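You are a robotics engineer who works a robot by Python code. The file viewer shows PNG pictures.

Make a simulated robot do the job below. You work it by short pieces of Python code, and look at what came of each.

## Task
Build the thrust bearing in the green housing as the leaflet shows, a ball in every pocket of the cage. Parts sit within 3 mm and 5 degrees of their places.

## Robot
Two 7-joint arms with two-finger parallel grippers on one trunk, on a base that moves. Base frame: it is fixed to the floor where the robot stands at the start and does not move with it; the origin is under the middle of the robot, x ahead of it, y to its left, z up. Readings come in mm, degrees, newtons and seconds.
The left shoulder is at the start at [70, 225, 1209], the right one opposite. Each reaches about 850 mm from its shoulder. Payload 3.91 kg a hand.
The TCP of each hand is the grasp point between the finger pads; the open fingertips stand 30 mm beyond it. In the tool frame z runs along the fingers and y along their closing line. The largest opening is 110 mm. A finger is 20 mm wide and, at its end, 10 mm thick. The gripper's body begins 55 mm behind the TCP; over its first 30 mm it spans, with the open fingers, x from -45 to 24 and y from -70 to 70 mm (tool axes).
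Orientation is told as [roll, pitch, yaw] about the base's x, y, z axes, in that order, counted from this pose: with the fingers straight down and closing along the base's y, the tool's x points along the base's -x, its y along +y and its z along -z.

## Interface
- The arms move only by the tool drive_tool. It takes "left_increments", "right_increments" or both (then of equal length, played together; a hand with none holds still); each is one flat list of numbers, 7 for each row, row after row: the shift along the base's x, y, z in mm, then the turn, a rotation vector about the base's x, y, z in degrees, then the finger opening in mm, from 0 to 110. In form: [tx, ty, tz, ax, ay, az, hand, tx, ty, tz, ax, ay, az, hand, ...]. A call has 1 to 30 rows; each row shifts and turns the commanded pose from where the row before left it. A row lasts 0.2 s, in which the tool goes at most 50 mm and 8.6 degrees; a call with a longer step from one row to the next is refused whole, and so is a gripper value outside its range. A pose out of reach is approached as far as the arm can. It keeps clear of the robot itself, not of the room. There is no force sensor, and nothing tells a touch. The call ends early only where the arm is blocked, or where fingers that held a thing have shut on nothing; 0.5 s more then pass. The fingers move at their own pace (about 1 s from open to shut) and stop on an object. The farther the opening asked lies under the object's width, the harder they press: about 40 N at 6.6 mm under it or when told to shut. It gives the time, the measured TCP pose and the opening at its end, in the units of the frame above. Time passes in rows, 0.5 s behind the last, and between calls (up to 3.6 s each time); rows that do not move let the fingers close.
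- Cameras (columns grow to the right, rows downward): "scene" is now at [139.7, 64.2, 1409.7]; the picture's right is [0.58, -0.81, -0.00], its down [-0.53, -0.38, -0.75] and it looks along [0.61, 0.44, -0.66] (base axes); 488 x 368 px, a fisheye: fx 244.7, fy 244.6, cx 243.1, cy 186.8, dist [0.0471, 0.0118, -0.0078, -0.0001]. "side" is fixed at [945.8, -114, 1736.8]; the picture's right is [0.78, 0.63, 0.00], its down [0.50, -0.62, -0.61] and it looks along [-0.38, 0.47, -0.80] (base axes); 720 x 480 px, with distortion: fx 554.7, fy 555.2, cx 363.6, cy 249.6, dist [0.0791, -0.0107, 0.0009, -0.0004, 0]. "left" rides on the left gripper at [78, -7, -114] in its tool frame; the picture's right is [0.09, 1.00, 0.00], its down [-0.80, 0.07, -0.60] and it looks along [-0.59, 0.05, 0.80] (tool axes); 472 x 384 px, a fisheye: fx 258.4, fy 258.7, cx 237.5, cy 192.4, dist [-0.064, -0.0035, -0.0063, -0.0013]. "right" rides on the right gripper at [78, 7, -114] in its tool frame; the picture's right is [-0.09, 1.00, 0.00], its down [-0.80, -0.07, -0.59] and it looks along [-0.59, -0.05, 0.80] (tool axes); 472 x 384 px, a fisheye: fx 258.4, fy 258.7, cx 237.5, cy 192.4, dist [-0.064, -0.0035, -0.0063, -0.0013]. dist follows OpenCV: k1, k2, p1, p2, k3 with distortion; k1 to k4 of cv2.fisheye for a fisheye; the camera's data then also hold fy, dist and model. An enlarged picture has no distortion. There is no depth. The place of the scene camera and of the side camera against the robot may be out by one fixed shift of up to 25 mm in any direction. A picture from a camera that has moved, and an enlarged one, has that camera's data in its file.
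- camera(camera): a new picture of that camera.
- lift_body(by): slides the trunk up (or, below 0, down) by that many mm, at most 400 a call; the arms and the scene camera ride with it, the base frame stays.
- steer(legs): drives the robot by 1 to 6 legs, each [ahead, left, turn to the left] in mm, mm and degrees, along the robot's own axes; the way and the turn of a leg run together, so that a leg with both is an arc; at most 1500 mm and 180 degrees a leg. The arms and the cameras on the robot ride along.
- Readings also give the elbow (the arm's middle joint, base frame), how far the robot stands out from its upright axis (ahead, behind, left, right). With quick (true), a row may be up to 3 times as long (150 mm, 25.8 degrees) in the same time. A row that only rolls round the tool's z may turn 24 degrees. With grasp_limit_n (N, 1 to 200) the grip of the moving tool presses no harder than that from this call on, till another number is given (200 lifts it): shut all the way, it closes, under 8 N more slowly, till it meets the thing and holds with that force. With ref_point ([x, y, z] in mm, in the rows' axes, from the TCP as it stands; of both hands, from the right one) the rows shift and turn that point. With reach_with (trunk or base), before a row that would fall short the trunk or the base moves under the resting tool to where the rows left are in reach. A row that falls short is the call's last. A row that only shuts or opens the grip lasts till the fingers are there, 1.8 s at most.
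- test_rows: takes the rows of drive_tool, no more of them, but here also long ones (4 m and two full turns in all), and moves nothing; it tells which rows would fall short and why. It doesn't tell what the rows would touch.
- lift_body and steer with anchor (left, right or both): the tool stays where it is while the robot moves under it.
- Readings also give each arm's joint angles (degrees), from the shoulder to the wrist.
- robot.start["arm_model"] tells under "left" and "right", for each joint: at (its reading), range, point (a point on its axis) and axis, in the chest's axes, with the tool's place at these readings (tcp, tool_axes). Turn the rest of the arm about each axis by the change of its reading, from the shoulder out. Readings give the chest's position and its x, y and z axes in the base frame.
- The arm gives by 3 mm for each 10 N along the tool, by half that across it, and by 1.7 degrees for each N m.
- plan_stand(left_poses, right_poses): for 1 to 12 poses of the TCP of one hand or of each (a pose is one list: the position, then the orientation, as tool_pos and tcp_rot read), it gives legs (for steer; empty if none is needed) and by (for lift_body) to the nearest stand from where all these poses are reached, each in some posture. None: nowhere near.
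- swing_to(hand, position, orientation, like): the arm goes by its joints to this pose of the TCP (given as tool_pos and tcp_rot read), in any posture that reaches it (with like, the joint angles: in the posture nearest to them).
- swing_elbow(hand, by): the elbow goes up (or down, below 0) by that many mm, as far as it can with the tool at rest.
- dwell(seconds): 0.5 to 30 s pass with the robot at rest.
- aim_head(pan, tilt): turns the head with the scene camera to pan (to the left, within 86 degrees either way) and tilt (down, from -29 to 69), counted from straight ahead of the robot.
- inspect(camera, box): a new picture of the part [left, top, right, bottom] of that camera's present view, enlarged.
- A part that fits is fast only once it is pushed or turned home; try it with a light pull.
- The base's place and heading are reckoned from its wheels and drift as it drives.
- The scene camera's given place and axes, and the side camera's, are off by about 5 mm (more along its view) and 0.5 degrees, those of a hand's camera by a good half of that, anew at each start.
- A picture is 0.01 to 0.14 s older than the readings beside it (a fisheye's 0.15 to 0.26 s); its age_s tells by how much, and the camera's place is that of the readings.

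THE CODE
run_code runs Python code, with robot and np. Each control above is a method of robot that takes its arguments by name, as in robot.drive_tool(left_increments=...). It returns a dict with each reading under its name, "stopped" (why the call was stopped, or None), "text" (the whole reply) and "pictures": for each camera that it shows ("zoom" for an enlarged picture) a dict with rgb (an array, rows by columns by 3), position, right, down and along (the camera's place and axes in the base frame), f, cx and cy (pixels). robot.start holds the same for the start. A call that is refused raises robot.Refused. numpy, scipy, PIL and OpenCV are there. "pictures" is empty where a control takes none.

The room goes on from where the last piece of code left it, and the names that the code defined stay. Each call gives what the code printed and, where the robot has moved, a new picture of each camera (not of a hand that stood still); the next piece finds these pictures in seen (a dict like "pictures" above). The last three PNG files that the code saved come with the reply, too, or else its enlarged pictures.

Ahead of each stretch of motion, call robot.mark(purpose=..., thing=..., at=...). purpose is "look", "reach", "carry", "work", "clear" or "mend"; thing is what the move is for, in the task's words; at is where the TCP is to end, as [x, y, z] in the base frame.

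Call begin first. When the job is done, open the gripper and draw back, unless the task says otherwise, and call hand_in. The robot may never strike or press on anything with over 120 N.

Request:
begin()

```text
The code runs in /workdir/runs/start0.
time: 0.0
left_tool_pos: [345.1, 378.2, 1157.5]
left_tcp_rot: [-0.1, 0.1, -0.1]
left_width: 109.8
left_joint angles: [10.5, 131.6, 7.9, 119.7, -83.5, 44.8, 121.4]
left_elbow: [51.5, 448.7, 1409.3]
right_tool_pos: [305.0, 37.8, 1184.3]
right_tcp_rot: [-0.1, 0.0, 0.1]
right_width: 110.0
right_joint angles: [143.8, 11.0, -93.1, 109.9, -75.5, 51.7, -165.6]
right_elbow: [247.1, -262.5, 1446.9]
trunk travel left (down, up): [-704.0, 236.0]
robot x, y, heading: [1.8, -3.0, -0.0]
stands out: [396.0, 265.0, 530.0, 318.0]
chest position: [3.4, 1.9, 1208.9]
chest axes: [[1.0, 0.0, -0.0026], [0.0, 1.0, -0.0017], [0.0026, 0.0017, 1.0]]
head pan, tilt: [35.7, 41.0]
at 0 s; pictures: scene, right, left, side
```

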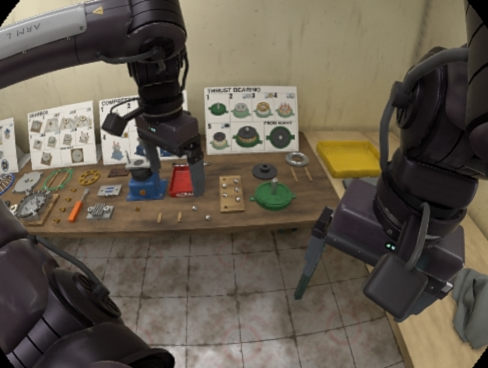

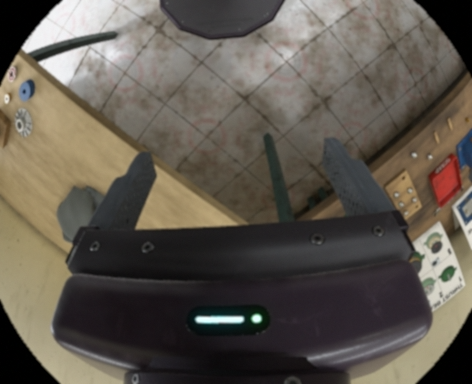

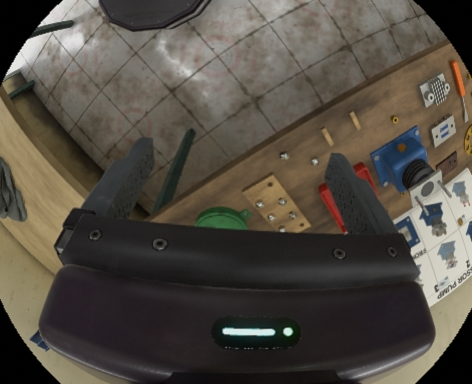

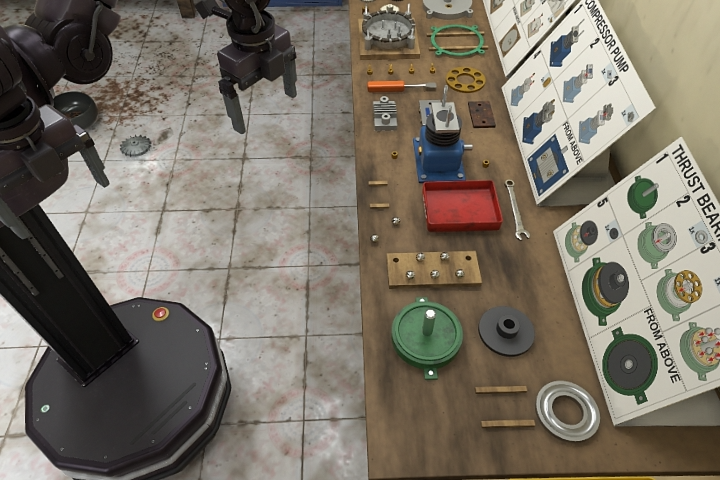

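```python
from PIL import Image
def sv(r,name,key='zoom'):
    p=r['pictures'][key]; Image.fromarray(p['rgb']).save(name); return p
r=robot.inspect(camera='scene',box=[200,80,305,160]); p=sv(r,'a.png'); print(r['text']); print({k:v for k,v in p.items() if k!='rgb'}, p['rgb'].shape)
r=robot.inspect(camera='side',box=[540,130,720,430]); sv(r,'b.png')
r=robot.inspect(camera='side',box=[350,160,620,460]); sv(r,'c.png')
print(robot.start['arm_model'])
```

```text
4.33 times; it has an f, cx and cy of its own
{'position': array([ 139.7,   64.2, 1409.7]), 'right': array([ 5.837e-01, -8.120e-01, -2.000e-04]), 'down': array([-0.5348, -0.3843, -0.7526]), 'along': array([ 0.611 ,  0.4394, -0.6585]), 'f': 1059.1, 'cx': 199.1, 'cy': 551.3, 'age_s': 0.244} (488, 488, 3)
{'left': {'at': [10.45, 131.6, 7.88, 119.67, -83.48, 44.84, 121.4], 'range': [[-66.0, 170.0], [-23.0, 147.0], [-147.0, 147.0], [2.0, 144.0], [-84.0, 84.0], [-115.0, 115.0], [-172.0, 172.0]], 'point': [[66.8, 153.0, 0.6], [66.8, 223.0, 0.7], [55.8, 290.2, 59.6], [49.3, 445.1, 202.6], [310.3, 329.2, 194.5], [338.0, 374.5, 141.6], [338.3, 374.6, 86.6]], 'axis': [[0.0, -1.0, -0.0017], [0.9829, -0.0003, 0.184], [0.1221, -0.7467, -0.6538], [0.2711, 0.6588, -0.7018], [-0.3664, -0.6035, -0.7081], [-0.8536, 0.521, -0.0023], [-0.0042, -0.0024, 1.0]], 'slides': [False, False, False, False, False, False, False], 'tcp': [338.8, 374.9, -48.4], 'tool_axes': [[-1.0, 0.0, -0.0042], [-0.0001, 1.0, 0.0024], [0.0042, 0.0024, -1.0]]}, 'right': {'at': [143.81, 11.03, -93.08, 109.9, -75.54, 51.75, -165.64], 'range': [[-66.0, 170.0], [-23.0, 147.0], [-147.0, 147.0], [2.0, 144.0], [-84.0, 84.0], [-115.0, 115.0], [-172.0, 172.0]], 'point': [[66.8, -157.0, 0.1], [66.8, -227.0, 0.0], [118.8, -244.4, 71.4], [243.2, -265.3, 240.5], [240.9, 19.1, 212.7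], [298.1, 33.8, 166.5], [298.4, 33.9, 111.5]], 'axis': [[0.0, -1.0, -0.0017], [0.8086, 0.001, -0.5883], [0.5774, -0.1927, 0.7934], [-0.8014, 0.0518, 0.5959], [0.596, 0.1523, 0.7884], [-0.2485, 0.9686, 0.0008], [0.0047, 0.002, -1.0]], 'slides': [False, False, False, False, False, False, False], 'tcp': [299.0, 34.2, -23.5], 'tool_axes': [[-1.0, -0.0004, -0.0047], [-0.0004, 1.0, 0.002], [0.0047, 0.002, -1.0]]}}
at 0 s; pictures: a.png, b.png, c.png
```

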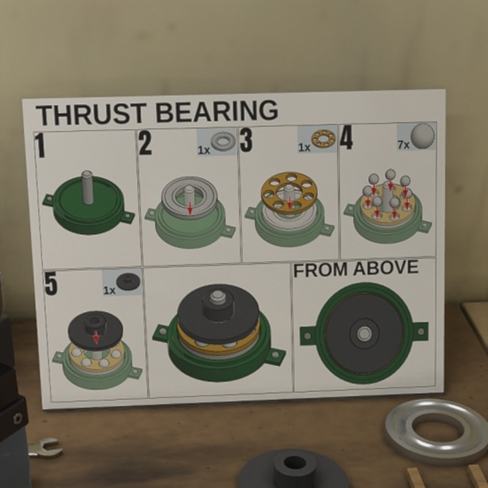

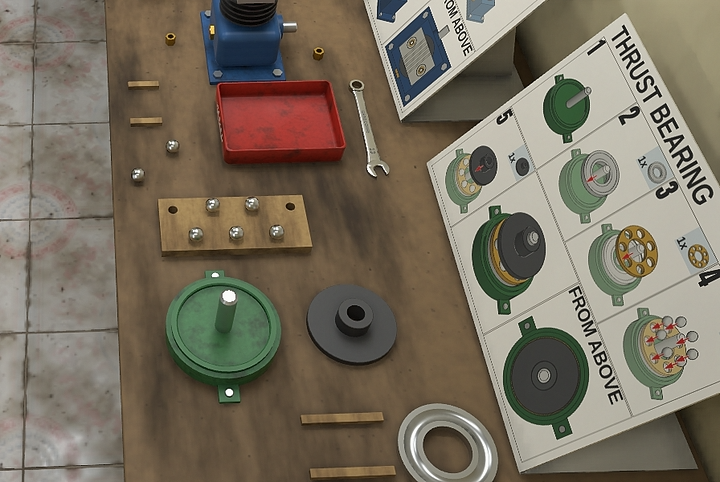

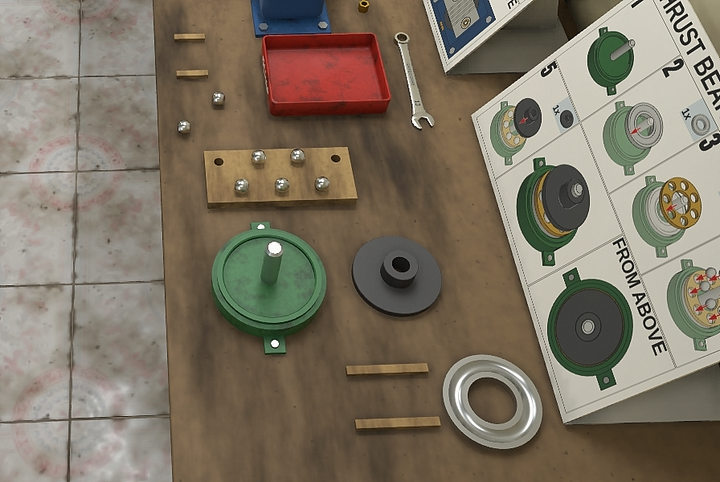

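```python
r=robot.inspect(camera='scene',box=[228,95,300,125]); p=sv(r,'a.png')
r=robot.inspect(camera='side',box=[350,0,520,130]); sv(r,'b.png')
r=robot.inspect(camera='side',box=[460,290,620,450]); sv(r,'c.png')
```

```text
at 0 s; pictures: a.png, b.png, c.png
```

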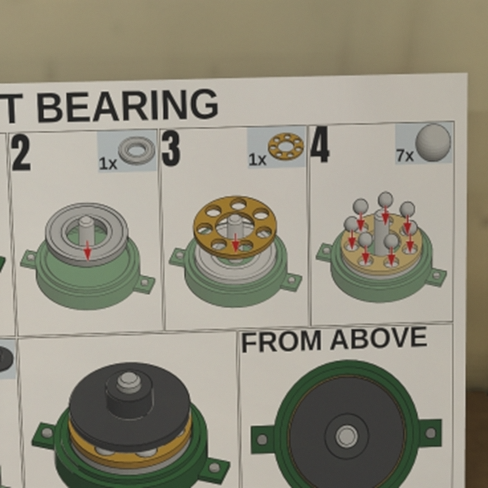

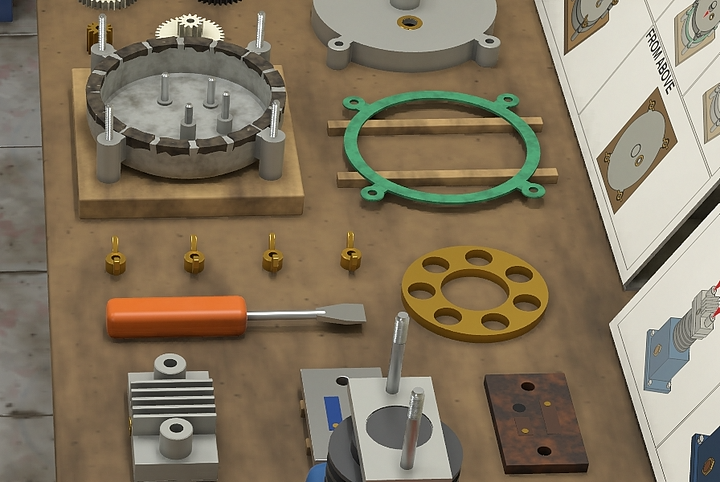

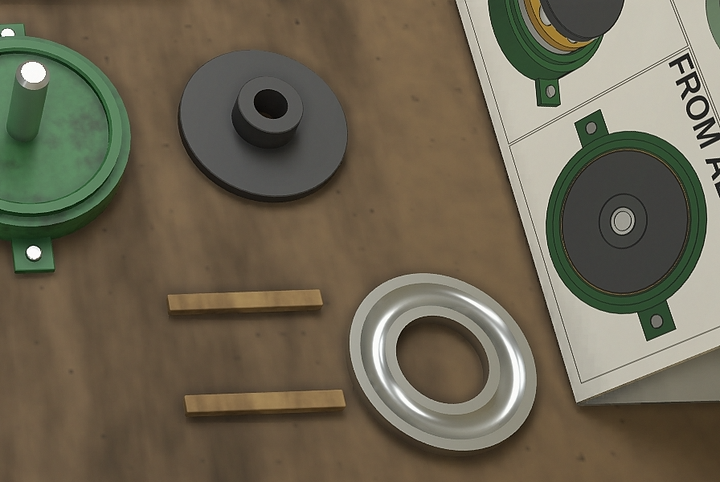

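```python
r=robot.inspect(camera='scene',box=[180,140,320,230]); p=sv(r,'a.png')
r=robot.inspect(camera='side',box=[360,200,500,390]); sv(r,'b.png')
r=robot.inspect(camera='scene',box=[0,130,180,250]); sv(r,'c.png')
```

```text
at 0 s; pictures: a.png, b.png, c.png
```

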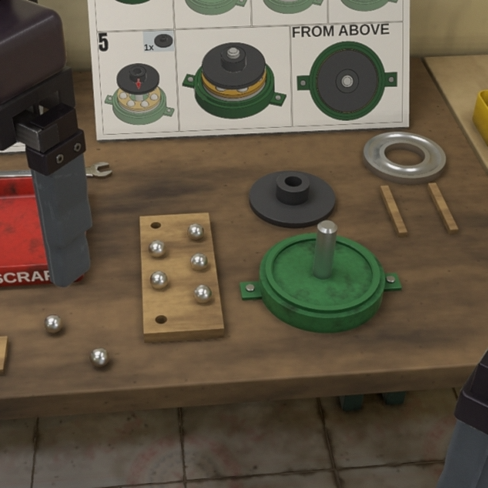

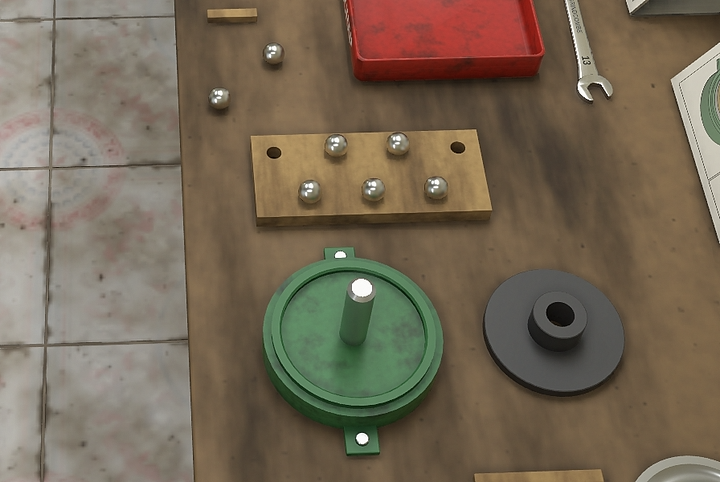

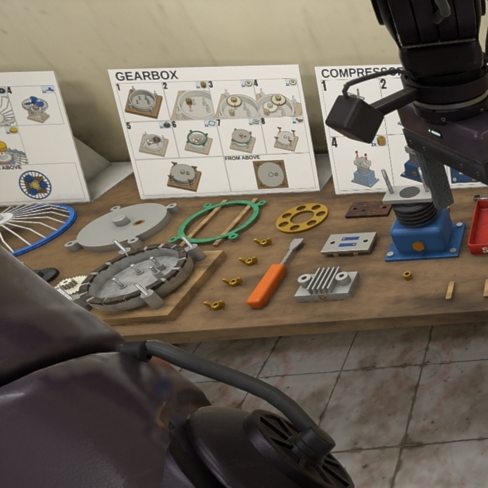

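```python
import cv2
from scipy.spatial.transform import Rotation as Rot
from scipy.optimize import least_squares
def camR(p): return np.array([p['right'],p['down'],p['along']],float)
def ray(p,u,v):
    if 'dist' in p and p.get('dist') is not None:
        K=np.array([[p['f'],0,p['cx']],[0,p.get('fy',p['f']),p['cy']],[0,0,1]],float)
        pt=np.array([[[u,v]]],float)
        if 'fish' in str(p.get('model')):
            x,y=cv2.fisheye.undistortPoints(pt,K,np.array(p['dist'],float))[0,0]
        else: x,y=cv2.undistortPoints(pt,K,np.array(p['dist'],float))[0,0]
    else: x,y=(u-p['cx'])/p['f'],(v-p['cy'])/p['f']
    d=camR(p).T@np.array([x,y,1.]); return np.array(p['position'],float),d/np.linalg.norm(d)
def proj(p,P):
    P=np.atleast_2d(np.array(P,float)); c=(P-p['position'])@camR(p).T
    if 'dist' in p and p.get('dist') is not None:
        K=np.array([[p['f'],0,p['cx']],[0,p.get('fy',p['f']),p['cy']],[0,0,1]],float)
        if 'fish' in str(p.get('model')):
            return cv2.fisheye.projectPoints(c[:,None,:].copy(),np.zeros(3),np.zeros(3),K,np.array(p['dist'],float))[0][:,0]
        return cv2.projectPoints(c[:,None,:].copy(),np.zeros(3),np.zeros(3),K,np.array(p['dist'],float))[0][:,0]
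    return np.c_[c[:,0]/c[:,2]*p['f']+p['cx'],c[:,1]/c[:,2]*p['f']+p['cy']]
def onz(p,u,v,z):
    o,d=ray(p,u,v); return o+d*(z-o[2])/d[2]
def tri(obs):
    A=np.zeros((3,3));b=np.zeros(3);rs=[ray(*o) for o in obs]
    for o,d in rs:
        M=np.eye(3)-np.outer(d,d);A+=M;b+=M@o
    P=np.linalg.solve(A,b)
    return P,[round(float(np.linalg.norm(np.cross(P-o,d))),1) for o,d in rs]
np.set_printoptions(precision=2,suppress=True)
S0=robot.start['pictures']
for k,p in S0.items(): print(k,{a:b for a,b in p.items() if a!='rgb'})
zs=sv(robot.inspect(camera='scene',box=[185,140,315,230]),'a.png')
zd=sv(robot.inspect(camera='side',box=[350,200,610,450]),'b.png')
zl=sv(robot.inspect(camera='left',box=[180,100,370,250]),'c.png')
```

```text
scene {'position': array([ 139.7,   64.2, 1409.7]), 'right': array([ 0.58, -0.81, -0.  ]), 'down': array([-0.53, -0.38, -0.75]), 'along': array([ 0.61,  0.44, -0.66]), 'f': 244.7, 'cx': 243.1, 'cy': 186.8, 'fy': 244.6, 'dist': array([ 0.05,  0.01, -0.01, -0.  ]), 'model': 'fisheye', 'age_s': 0.244}
right {'position': array([ 227.1,   45.6, 1297.1]), 'right': array([ 0.09,  1.  , -0.  ]), 'down': array([ 0.8 , -0.07,  0.59]), 'along': array([ 0.59, -0.05, -0.8 ]), 'f': 258.4, 'cx': 237.5, 'cy': 192.4, 'fy': 258.7, 'dist': array([-0.06, -0.  , -0.01, -0.  ]), 'model': 'fisheye', 'age_s': 0.205}
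left {'position': array([ 267.7,  371.8, 1272.2]), 'right': array([-0.09,  1.  , -0.  ]), 'down': array([0.8 , 0.07, 0.59]), 'along': array([ 0.59,  0.05, -0.81]), 'f': 258.4, 'cx': 237.5, 'cy': 192.4, 'fy': 258.7, 'dist': array([-0.06, -0.  , -0.01, -0.  ]), 'model': 'fisheye', 'age_s': 0.188}
side {'position': array([ 945.8, -114. , 1736.8]), 'right': array([0.78, 0.63, 0.  ]), 'down': array([ 0.5 , -0.62, -0.61]), 'along': array([-0.38,  0.47, -0.8 ]), 'f': 554.7, 'cx': 363.6, 'cy': 249.6, 'fy': 555.2, 'dist': array([ 0.08, -0.01,  0.  , -0.  ,  0.  ]), 'model': 'radial', 'age_s': 0.048}
at 0 s; pictures: a.png, b.png, c.png
```

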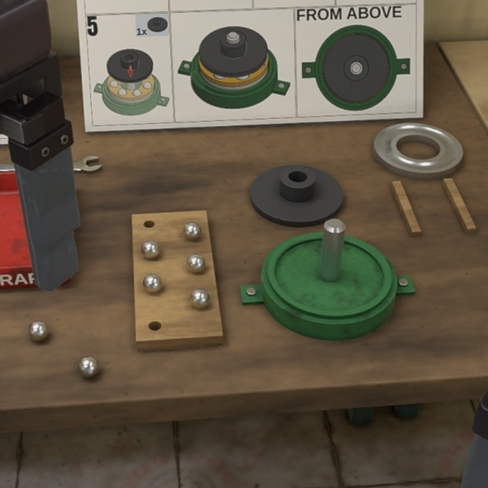

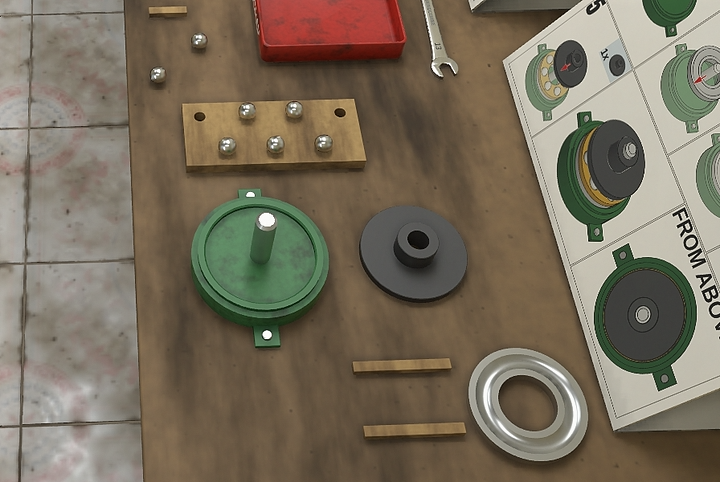

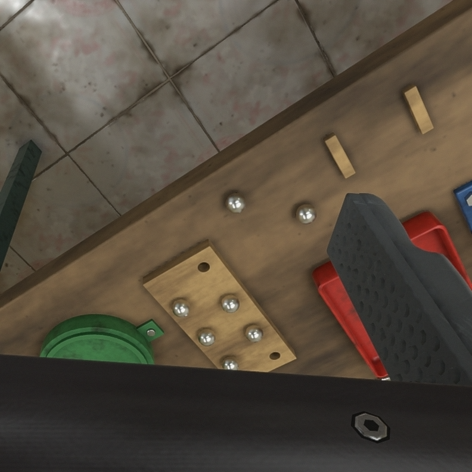

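```python
pts={'b_t1':((89,367),(157,75),(234,203)),'b_t2':((38,330.5),(199,41.5),(306,214)),
'b1':((201,298),(227,146),(181,308.5)),'b2':((196.5,263),(275.5,145),(206.5,337.5)),'b3':((192,231),(323.5,144),None),
'b4':((152.5,283),(247.5,111),(230.5,303)),'b5':((150.5,249.5),(294,110),(253.5,335)),
'h1':((154.5,326),(199.5,117),(203.5,267)),'h2':((149,224),(340,113),(275,356)),
's1':((251,291),(250,194.5),(151,332)),'s2':((404,282),(267,335),None),'post':((334.5,224),(266.5,219),None),
'cap':((297.5,176),(418,240),None),'race':((418,146),(529,402),None)}
for k,(a,b,c) in pts.items():
    P,e=tri([(zs,*a),(zd,*b)]); s=f"{k} {P} {e}"
    if c: 
        s+=f" | left on z: {onz(zl,*c,P[2])} | {tri([(zs,*a),(zl,*c)])} {tri([(zd,*b),(zl,*c)])}"
    print(s)
```

```text
b_t1 [500.93 465.44 813.04] [2.0, 2.0] | left on z: [503.93 487.08 813.04] | (array([534.35, 501.48, 755.43]), [0.7, 0.7]) (array([500.47, 479.14, 810.67]), [8.9, 8.9])
b_t2 [507.12 533.62 812.28] [1.4, 1.4] | left on z: [509.79 557.38 812.28] | (array([546.79, 584.61, 744.63]), [1.3, 1.3]) (array([505.96, 548.14, 810.33]), [9.7, 9.7])
b1 [619.98 430.13 824.82] [2.5, 2.5] | left on z: [624.27 453.44 824.82] | (array([668.88, 464.  , 766.35]), [1.6, 1.6]) (array([620.19, 445.  , 822.38]), [9.5, 9.5])
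b2 [657.56 463.21 824.17] [2.3, 2.3] | left on z: [662.43 486.79 824.17] | (array([711.92, 501.69, 764.72]), [2.2, 2.2]) (array([657.7 , 478.01, 822.26]), [9.6, 9.6])
b3 [694.78 496.34 823.44] [1.8, 1.8]
b4 [609.98 480.51 823.99] [2.3, 2.3] | left on z: [613.11 503.56 823.99] | (array([659.54, 521.58, 762.35]), [0.9, 0.9]) (array([609.41, 495.34, 821.45]), [9.1, 9.1])
b5 [647.04 512.73 823.9 ] [2.1, 2.1] | left on z: [654.55 536.88 823.9 ] | (array([704.02, 559.02, 761.74]), [3.2, 3.2]) (array([647.39, 526.48, 824.61]), [9.9, 9.9])
h1 [572.17 447.9  815.8 ] [1.9, 1.9] | left on z: [576.34 470.08 815.8 ] | (array([613.72, 482.28, 759.08]), [0.8, 0.8]) (array([572.3 , 461.71, 813.71]), [9.3, 9.3])
h2 [684.48 545.44 816.27] [2.0, 2.0] | left on z: [690.25 570.89 816.27] | (array([750.66, 600.24, 747.04]), [2.8, 2.8]) (array([684.16, 560.69, 815.39]), [10.0, 10.0])
s1 [667.91 405.31 810.62] [2.6, 2.6] | left on z: [671.79 427.58 810.62] | (array([717.73, 434.12, 755.42]), [1.8, 1.8]) (array([668.48, 419.76, 807.56]), [9.0, 9.0])
s2 [768.17 291.28 809.07] [3.1, 3.1]
post [718.22 349.   888.81] [2.9, 2.9]
cap [828.48 452.97 832.47] [2.3, 2.3]
race [984.97 382.89 813.52] [3.3, 3.3]
at 0 s; pictures: none, as the robot has not moved
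```

```python
def draw(p,P,name,col=(255,0,0),sc=1,lines=None):
    im=p['rgb'].copy()
    if sc!=1: im=cv2.resize(im,None,fx=sc,fy=sc,interpolation=cv2.INTER_CUBIC)
    if P is not None and len(P):
      for u,v in proj(p,P): 
        cv2.circle(im,(int(round((u+.5)*sc-.5)),int(round((v+.5)*sc-.5))),1,col,-1)
    Image.fromarray(im).save(name)
L=np.array(robot.start['left_tool_pos']);
tips=[L+[0,s*60,-30] for s in(1,-1)]
f1=robot.inspect(camera='scene',box=[130,130,220,210])['pictures']['zoom']; draw(f1,tips,'a.png',sc=2)
f2=robot.inspect(camera='side',box=[200,50,320,140])['pictures']['zoom']; draw(f2,tips,'b.png',sc=2)
```

```text
at 0 s; pictures: a.png, b.png
```

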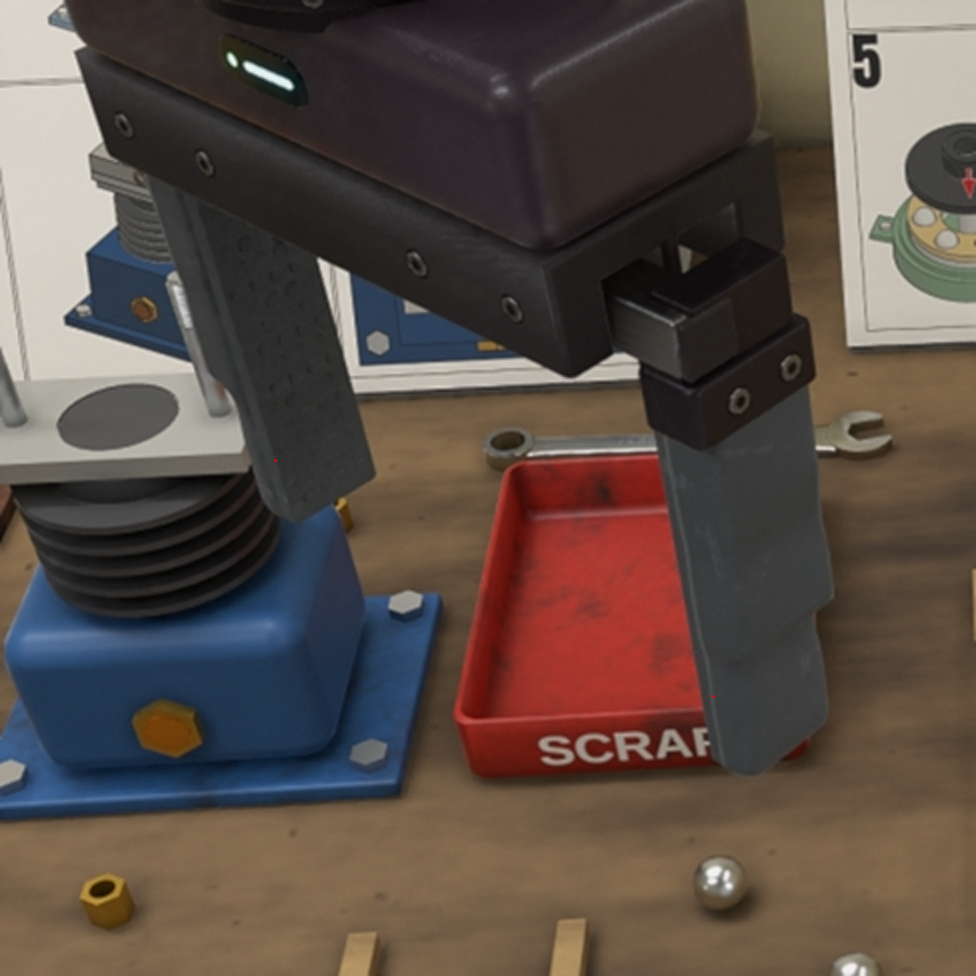

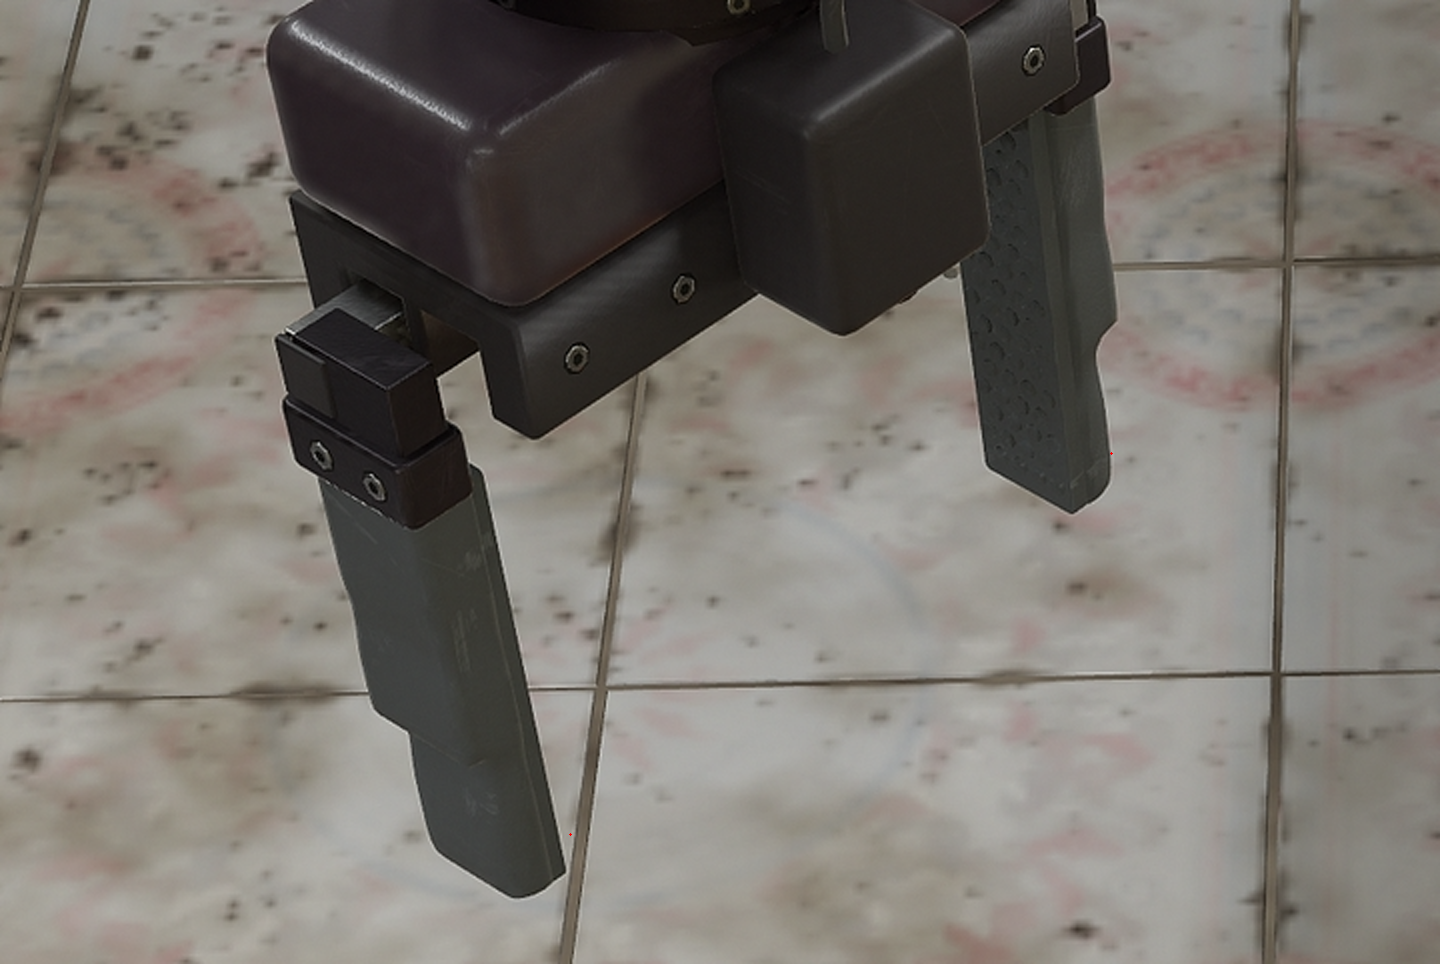

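```python
h=lambda u,v:((u+.5)/2-.5,(v+.5)/2-.5)
for a,b,T in [((298,522),(986,466),L+[-10,54.9,-30]),((374,477),(1073,514),L+[10,54.9,-30])]:
    P,e=tri([(f1,*h(*a)),(f2,*h(*b))]); print(P,e,T-P)
def adj(p,x):
    q=dict(p); R=Rot.from_rotvec(np.radians(x[3:6])).as_matrix()
    q['position']=np.array(p['position'])+x[:3]
    for k in('right','down','along'): q[k]=R@np.array(p[k])
    return q
keys=list(pts)
def res(x):
    s=x[:3]; xs=np.r_[s+x[3:6],x[6:9]]; xd=np.r_[s+x[9:12],x[12:15]]; xl=x[15:21]
    r=[s/15,x[3:6]/4,x[6:9]/.4,x[9:12]/4,x[12:15]/.4,x[15:18]/2,x[18:21]/.25]
    A,B,C=adj(zs,xs),adj(zd,xd),adj(zl,xl)
    for i,k in enumerate(keys):
        P=x[21+3*i:24+3*i]; a,b,c=pts[k]
        r+=[(proj(A,P)[0]-a)/.7,(proj(B,P)[0]-b)/.7]
        if c: r.append((proj(C,P)[0]-c)/.7)
    F1,F2=adj(f1,xs),adj(f2,xd)
    for F,a,T in [(F1,(298,522),L+[-10,54.9,-30]),(F2,(986,466),L+[-10,54.9,-30]),(F1,(374,477),L+[10,54.9,-30]),(F2,(1073,514),L+[10,54.9,-30]),(F2,(565,874),L+[10,-54.9,-30])]:
        r.append((proj(F,T)[0]-h(*a))/2)
    return np.concatenate(r)
x0=np.r_[np.zeros(21),np.concatenate([tri([(zs,*pts[k][0]),(zd,*pts[k][1])])[0] for k in keys])]
o=least_squares(res,x0); x=o.x; print(o.cost,x[:21].reshape(-1,3))
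for i,k in enumerate(keys): print(k,x[21+3*i:24+3*i])
XS=np.r_[x[:3]+x[3:6],x[6:9]]; XD=np.r_[x[:3]+x[9:12],x[12:15]]
W={k:x[21+3*i:24+3*i] for i,k in enumerate(keys)}
```

```text
[ 334.64  419.53 1128.8 ] [1.8, 1.8] [ 0.46 13.57 -1.3 ]
[ 353.23  420.12 1128.05] [1.8, 1.8] [ 1.87 12.98 -0.55]
14.386320235237587 [[ 2.14 13.12 -3.81]
 [ 1.4   2.28  0.26]
 [ 0.13 -0.25  0.38]
 [-1.24 -1.35 -0.53]
 [ 0.29 -0.11  0.15]
 [ 1.38 -1.67 -2.19]
 [-0.41  0.12 -0.11]]
b_t1 [502.74 480.92 813.63]
b_t2 [508.58 549.88 812.53]
b1 [621.77 446.82 825.25]
b2 [659.07 479.87 824.89]
b3 [696.02 513.14 824.22]
b4 [611.32 496.95 824.25]
b5 [648.64 528.75 825.72]
h1 [573.98 463.83 816.65]
h2 [685.64 562.33 817.24]
s1 [669.54 421.87 811.22]
s2 [770.33 308.76 809.98]
post [719.91 365.94 889.18]
cap [829.66 470.5  833.34]
race [986.23 401.39 814.85]
at 0 s; pictures: none, as the robot has not moved
```

```python
def zoom(cam,P,half,base=None):
    base=base or robot.camera(camera=cam)['pictures'][cam]
    X={'scene':XS,'side':XD}.get(cam,np.zeros(6))
    u,v=proj(adj(base,X),P)[0]
    H,Wd=base['rgb'].shape[:2]
    hy=half*(0.66 if cam=='side' else 1)
    box=[max(0,u-half),max(0,v-hy),min(Wd,u+half),min(H,v+hy)]
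    return adj(robot.inspect(camera=cam,box=[int(round(b)) for b in box])['pictures']['zoom'],X)
hs=zoom('scene',[720,366,845],36); draw(hs,None,'a.png',sc=2)
hd=zoom('side',[720,366,845],70); draw(hd,None,'b.png',sc=2)
```

```text
at 0 s; pictures: a.png, b.png
```

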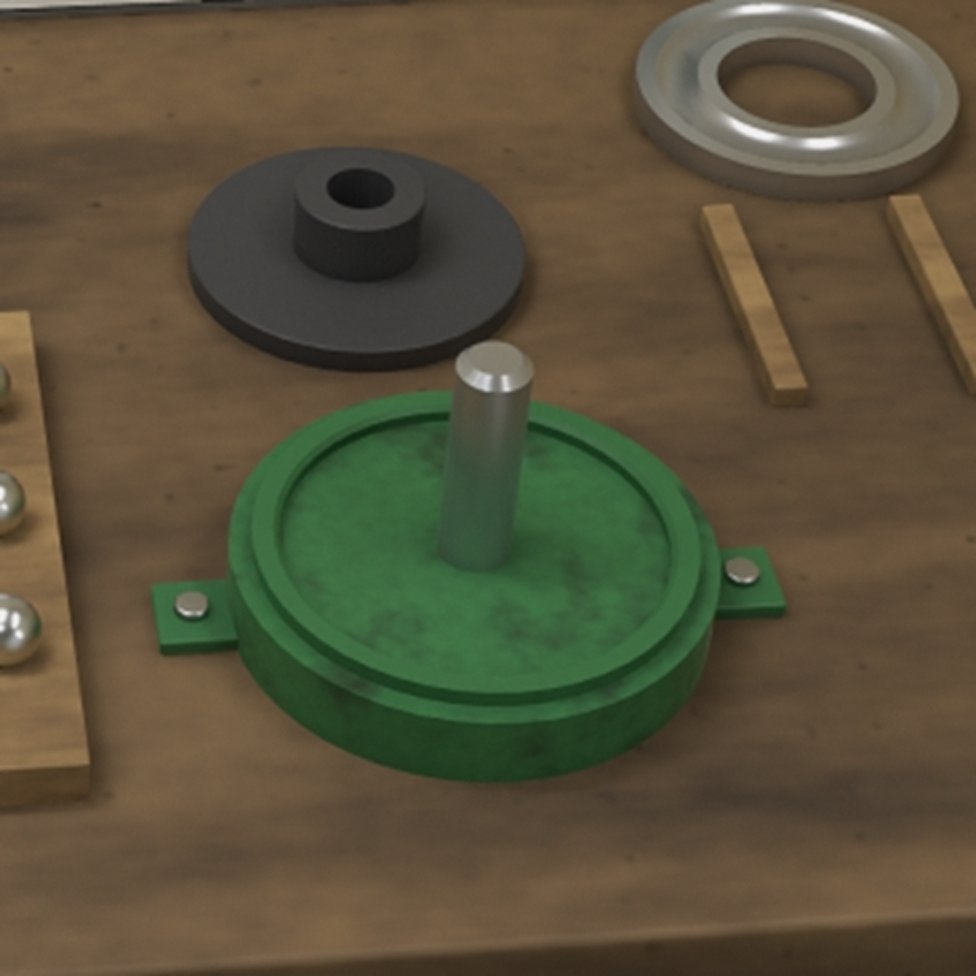

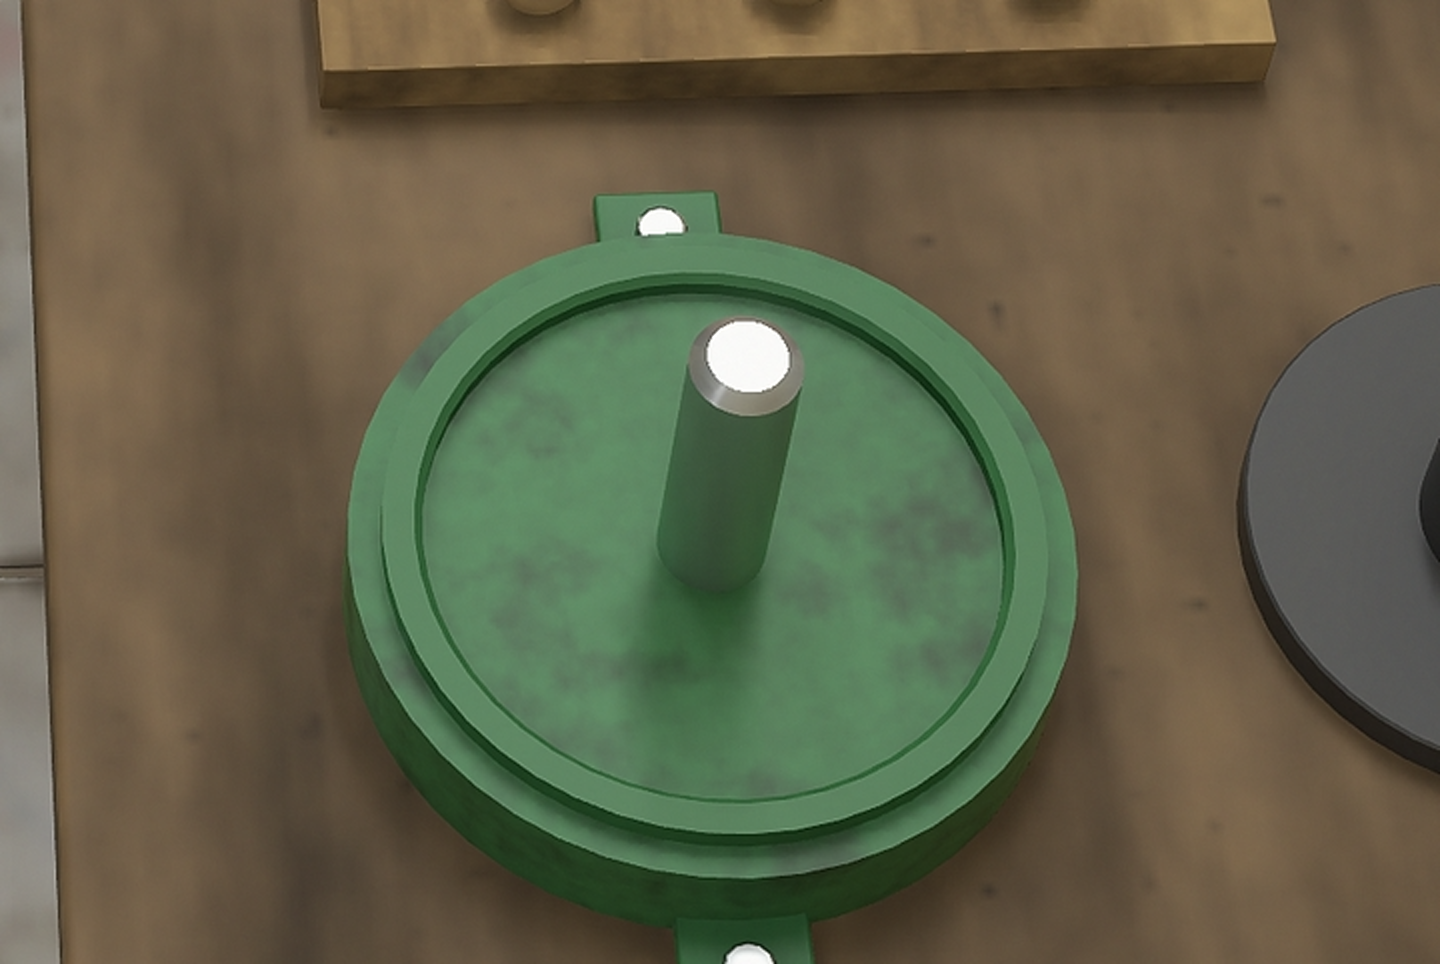

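```python
def fitc(obs,x0,fix={}):
    idx=[i for i in range(4) if i not in fix]
    def full(y):
        x=np.array(x0,float)
        for i,v in fix.items(): x[i]=v
        x[idx]=y; return x
    def r(y):
        x=full(y); return np.array([np.linalg.norm(onz(p,u,v,x[2])[:2]-x[:2])-x[3] for p,uv in obs for u,v in uv])
    o=least_squares(r,np.array(x0,float)[idx]); return full(o.x),round(float(np.sqrt(np.mean(o.fun**2))),2)
H=lambda l:[h(*a) for a in l]
print('post top',tri([(hs,*h(494,358)),(hd,*h(748,356))]))
print('post flat',fitc([(hd,H([(706,356),(790,358),(748,320),(748,393)]))],[720,366,889,6],{2:889}))
print('post od',fitc([(hd,H([(689,362),(804,368),(748,416),(706,401)])),(hs,H([(455,366),(534,368),(494,394)]))],[720,366,886,9]))
print('post base',fitc([(hd,H([(657,545),(767,550),(712,591),(675,578)])),(hs,H([(440,548),(514,550),(477,572)]))],[720,366,826,9]))
print('body top',fitc([(hd,H([(348,540),(1077,570),(700,233),(740,878),(450,772),(985,773)])),(hs,H([(229,545),(720,560),(485,723),(440,391)]))],[720,366,826,60]))
print('rim out',fitc([(hd,H([(383,520),(1047,545),(740,834),(480,742),(960,740)])),(hs,H([(252,530),(701,545),(485,693)]))],[720,366,830,55]))
print('rim in',fitc([(hd,H([(415,520),(1015,545),(700,273),(735,802)])),(hs,H([(274,530),(679,540),(480,678),(440,412)]))],[720,366,830,55]))
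print('floor in',fitc([(hd,H([(424,520),(1003,555),(700,293),(520,356),(900,368)]))],[720,366,825,55],{2:825}))
print('body bottom',fitc([(hd,H([(670,922),(820,914),(440,805),(1000,800)])),(hs,H([(485,782),(300,722),(660,712)]))],[720,366,805,60],{3:60}))
rs=zoom('scene',[985,401,812],30); draw(rs,None,'a.png',sc=2)
rd=zoom('side',[910,440,815],90); draw(rd,None,'b.png',sc=2)
```

```text
post top (array([720.35, 366.  , 889.44]), [0.2, 0.2])
post flat (array([720.29, 365.98, 889.  ,   7.19]), 0.04)
post od (array([720.42, 365.74, 886.1 ,   9.94]), 0.14)
post base (array([720.52, 365.33, 825.04,   9.85]), 0.22)
body top (array([719.81, 365.41, 824.93,  65.33]), 0.59)
rim out (array([719.82, 365.35, 829.54,  59.33]), 0.66)
rim in (array([720.02, 365.8 , 828.23,  53.43]), 0.69)
floor in (array([720.85, 365.83, 825.  ,  51.73]), 0.51)
body bottom (array([722.24, 366.66, 794.35,  60.  ]), 1.04)
at 0 s; pictures: a.png, b.png
```

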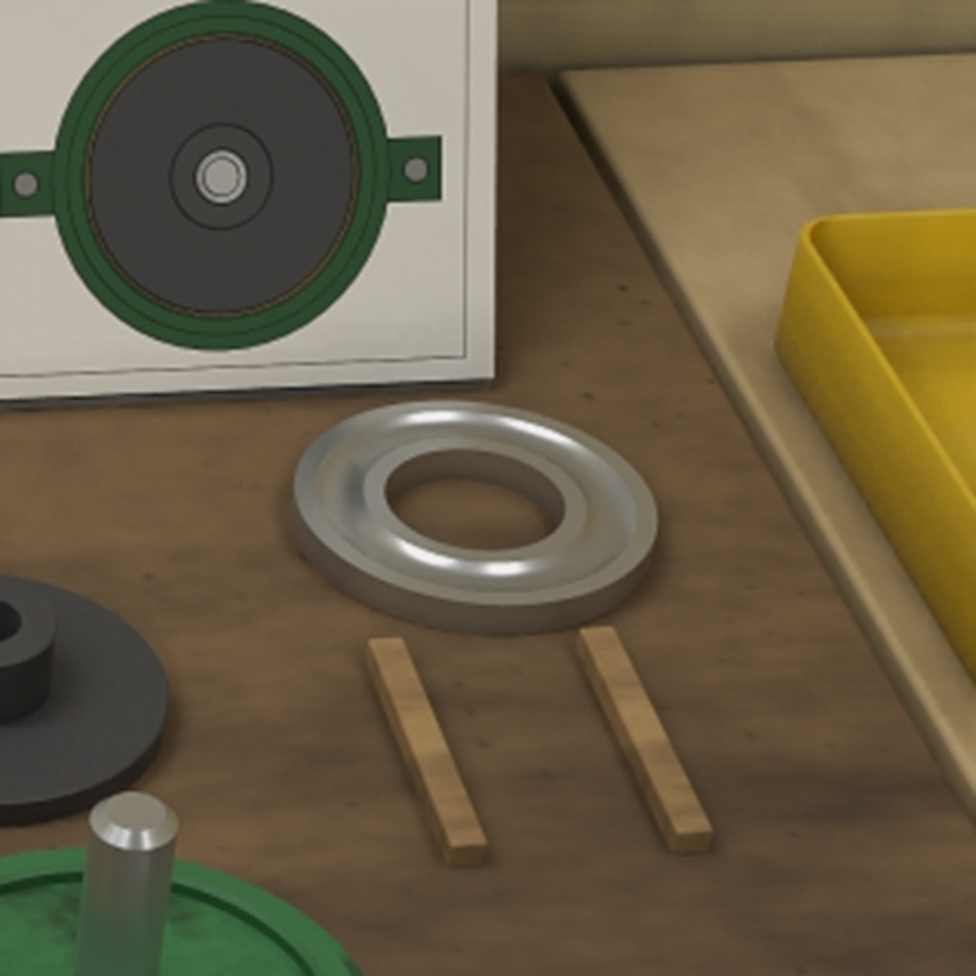

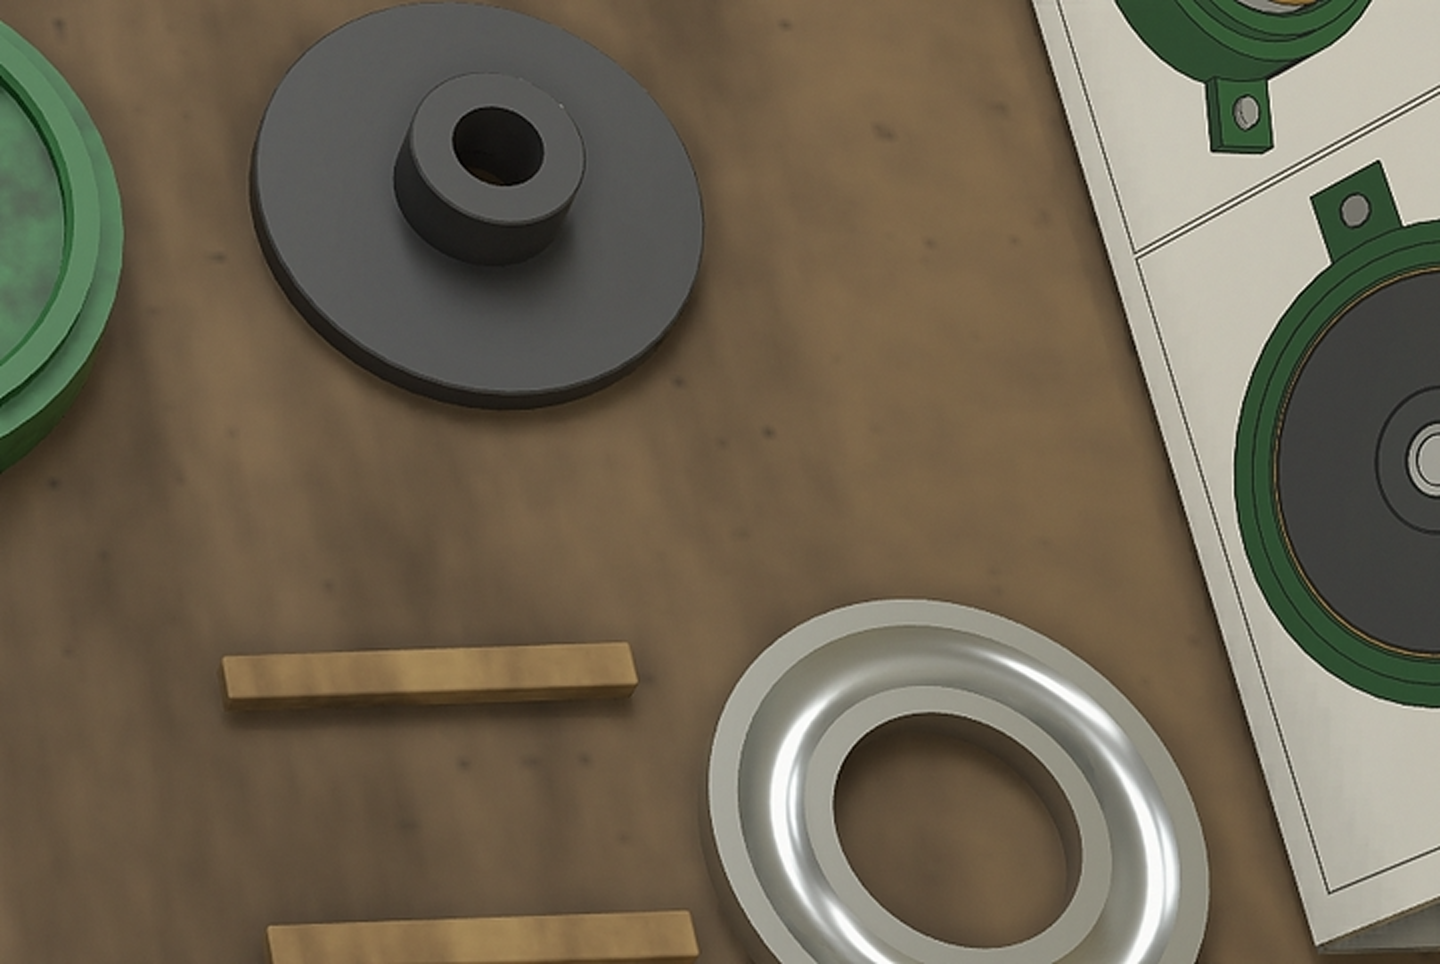

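```python
c0=onz(adj(S0['side'],XD),465,79,810);print(c0)
cs=zoom('scene',c0,30); draw(cs,None,'a.png',sc=2)
cd=zoom('side',c0,60); draw(cd,None,'b.png',sc=2)
```

```text
[ 345.71 1072.1   810.  ]
at 0 s; pictures: a.png, b.png
```

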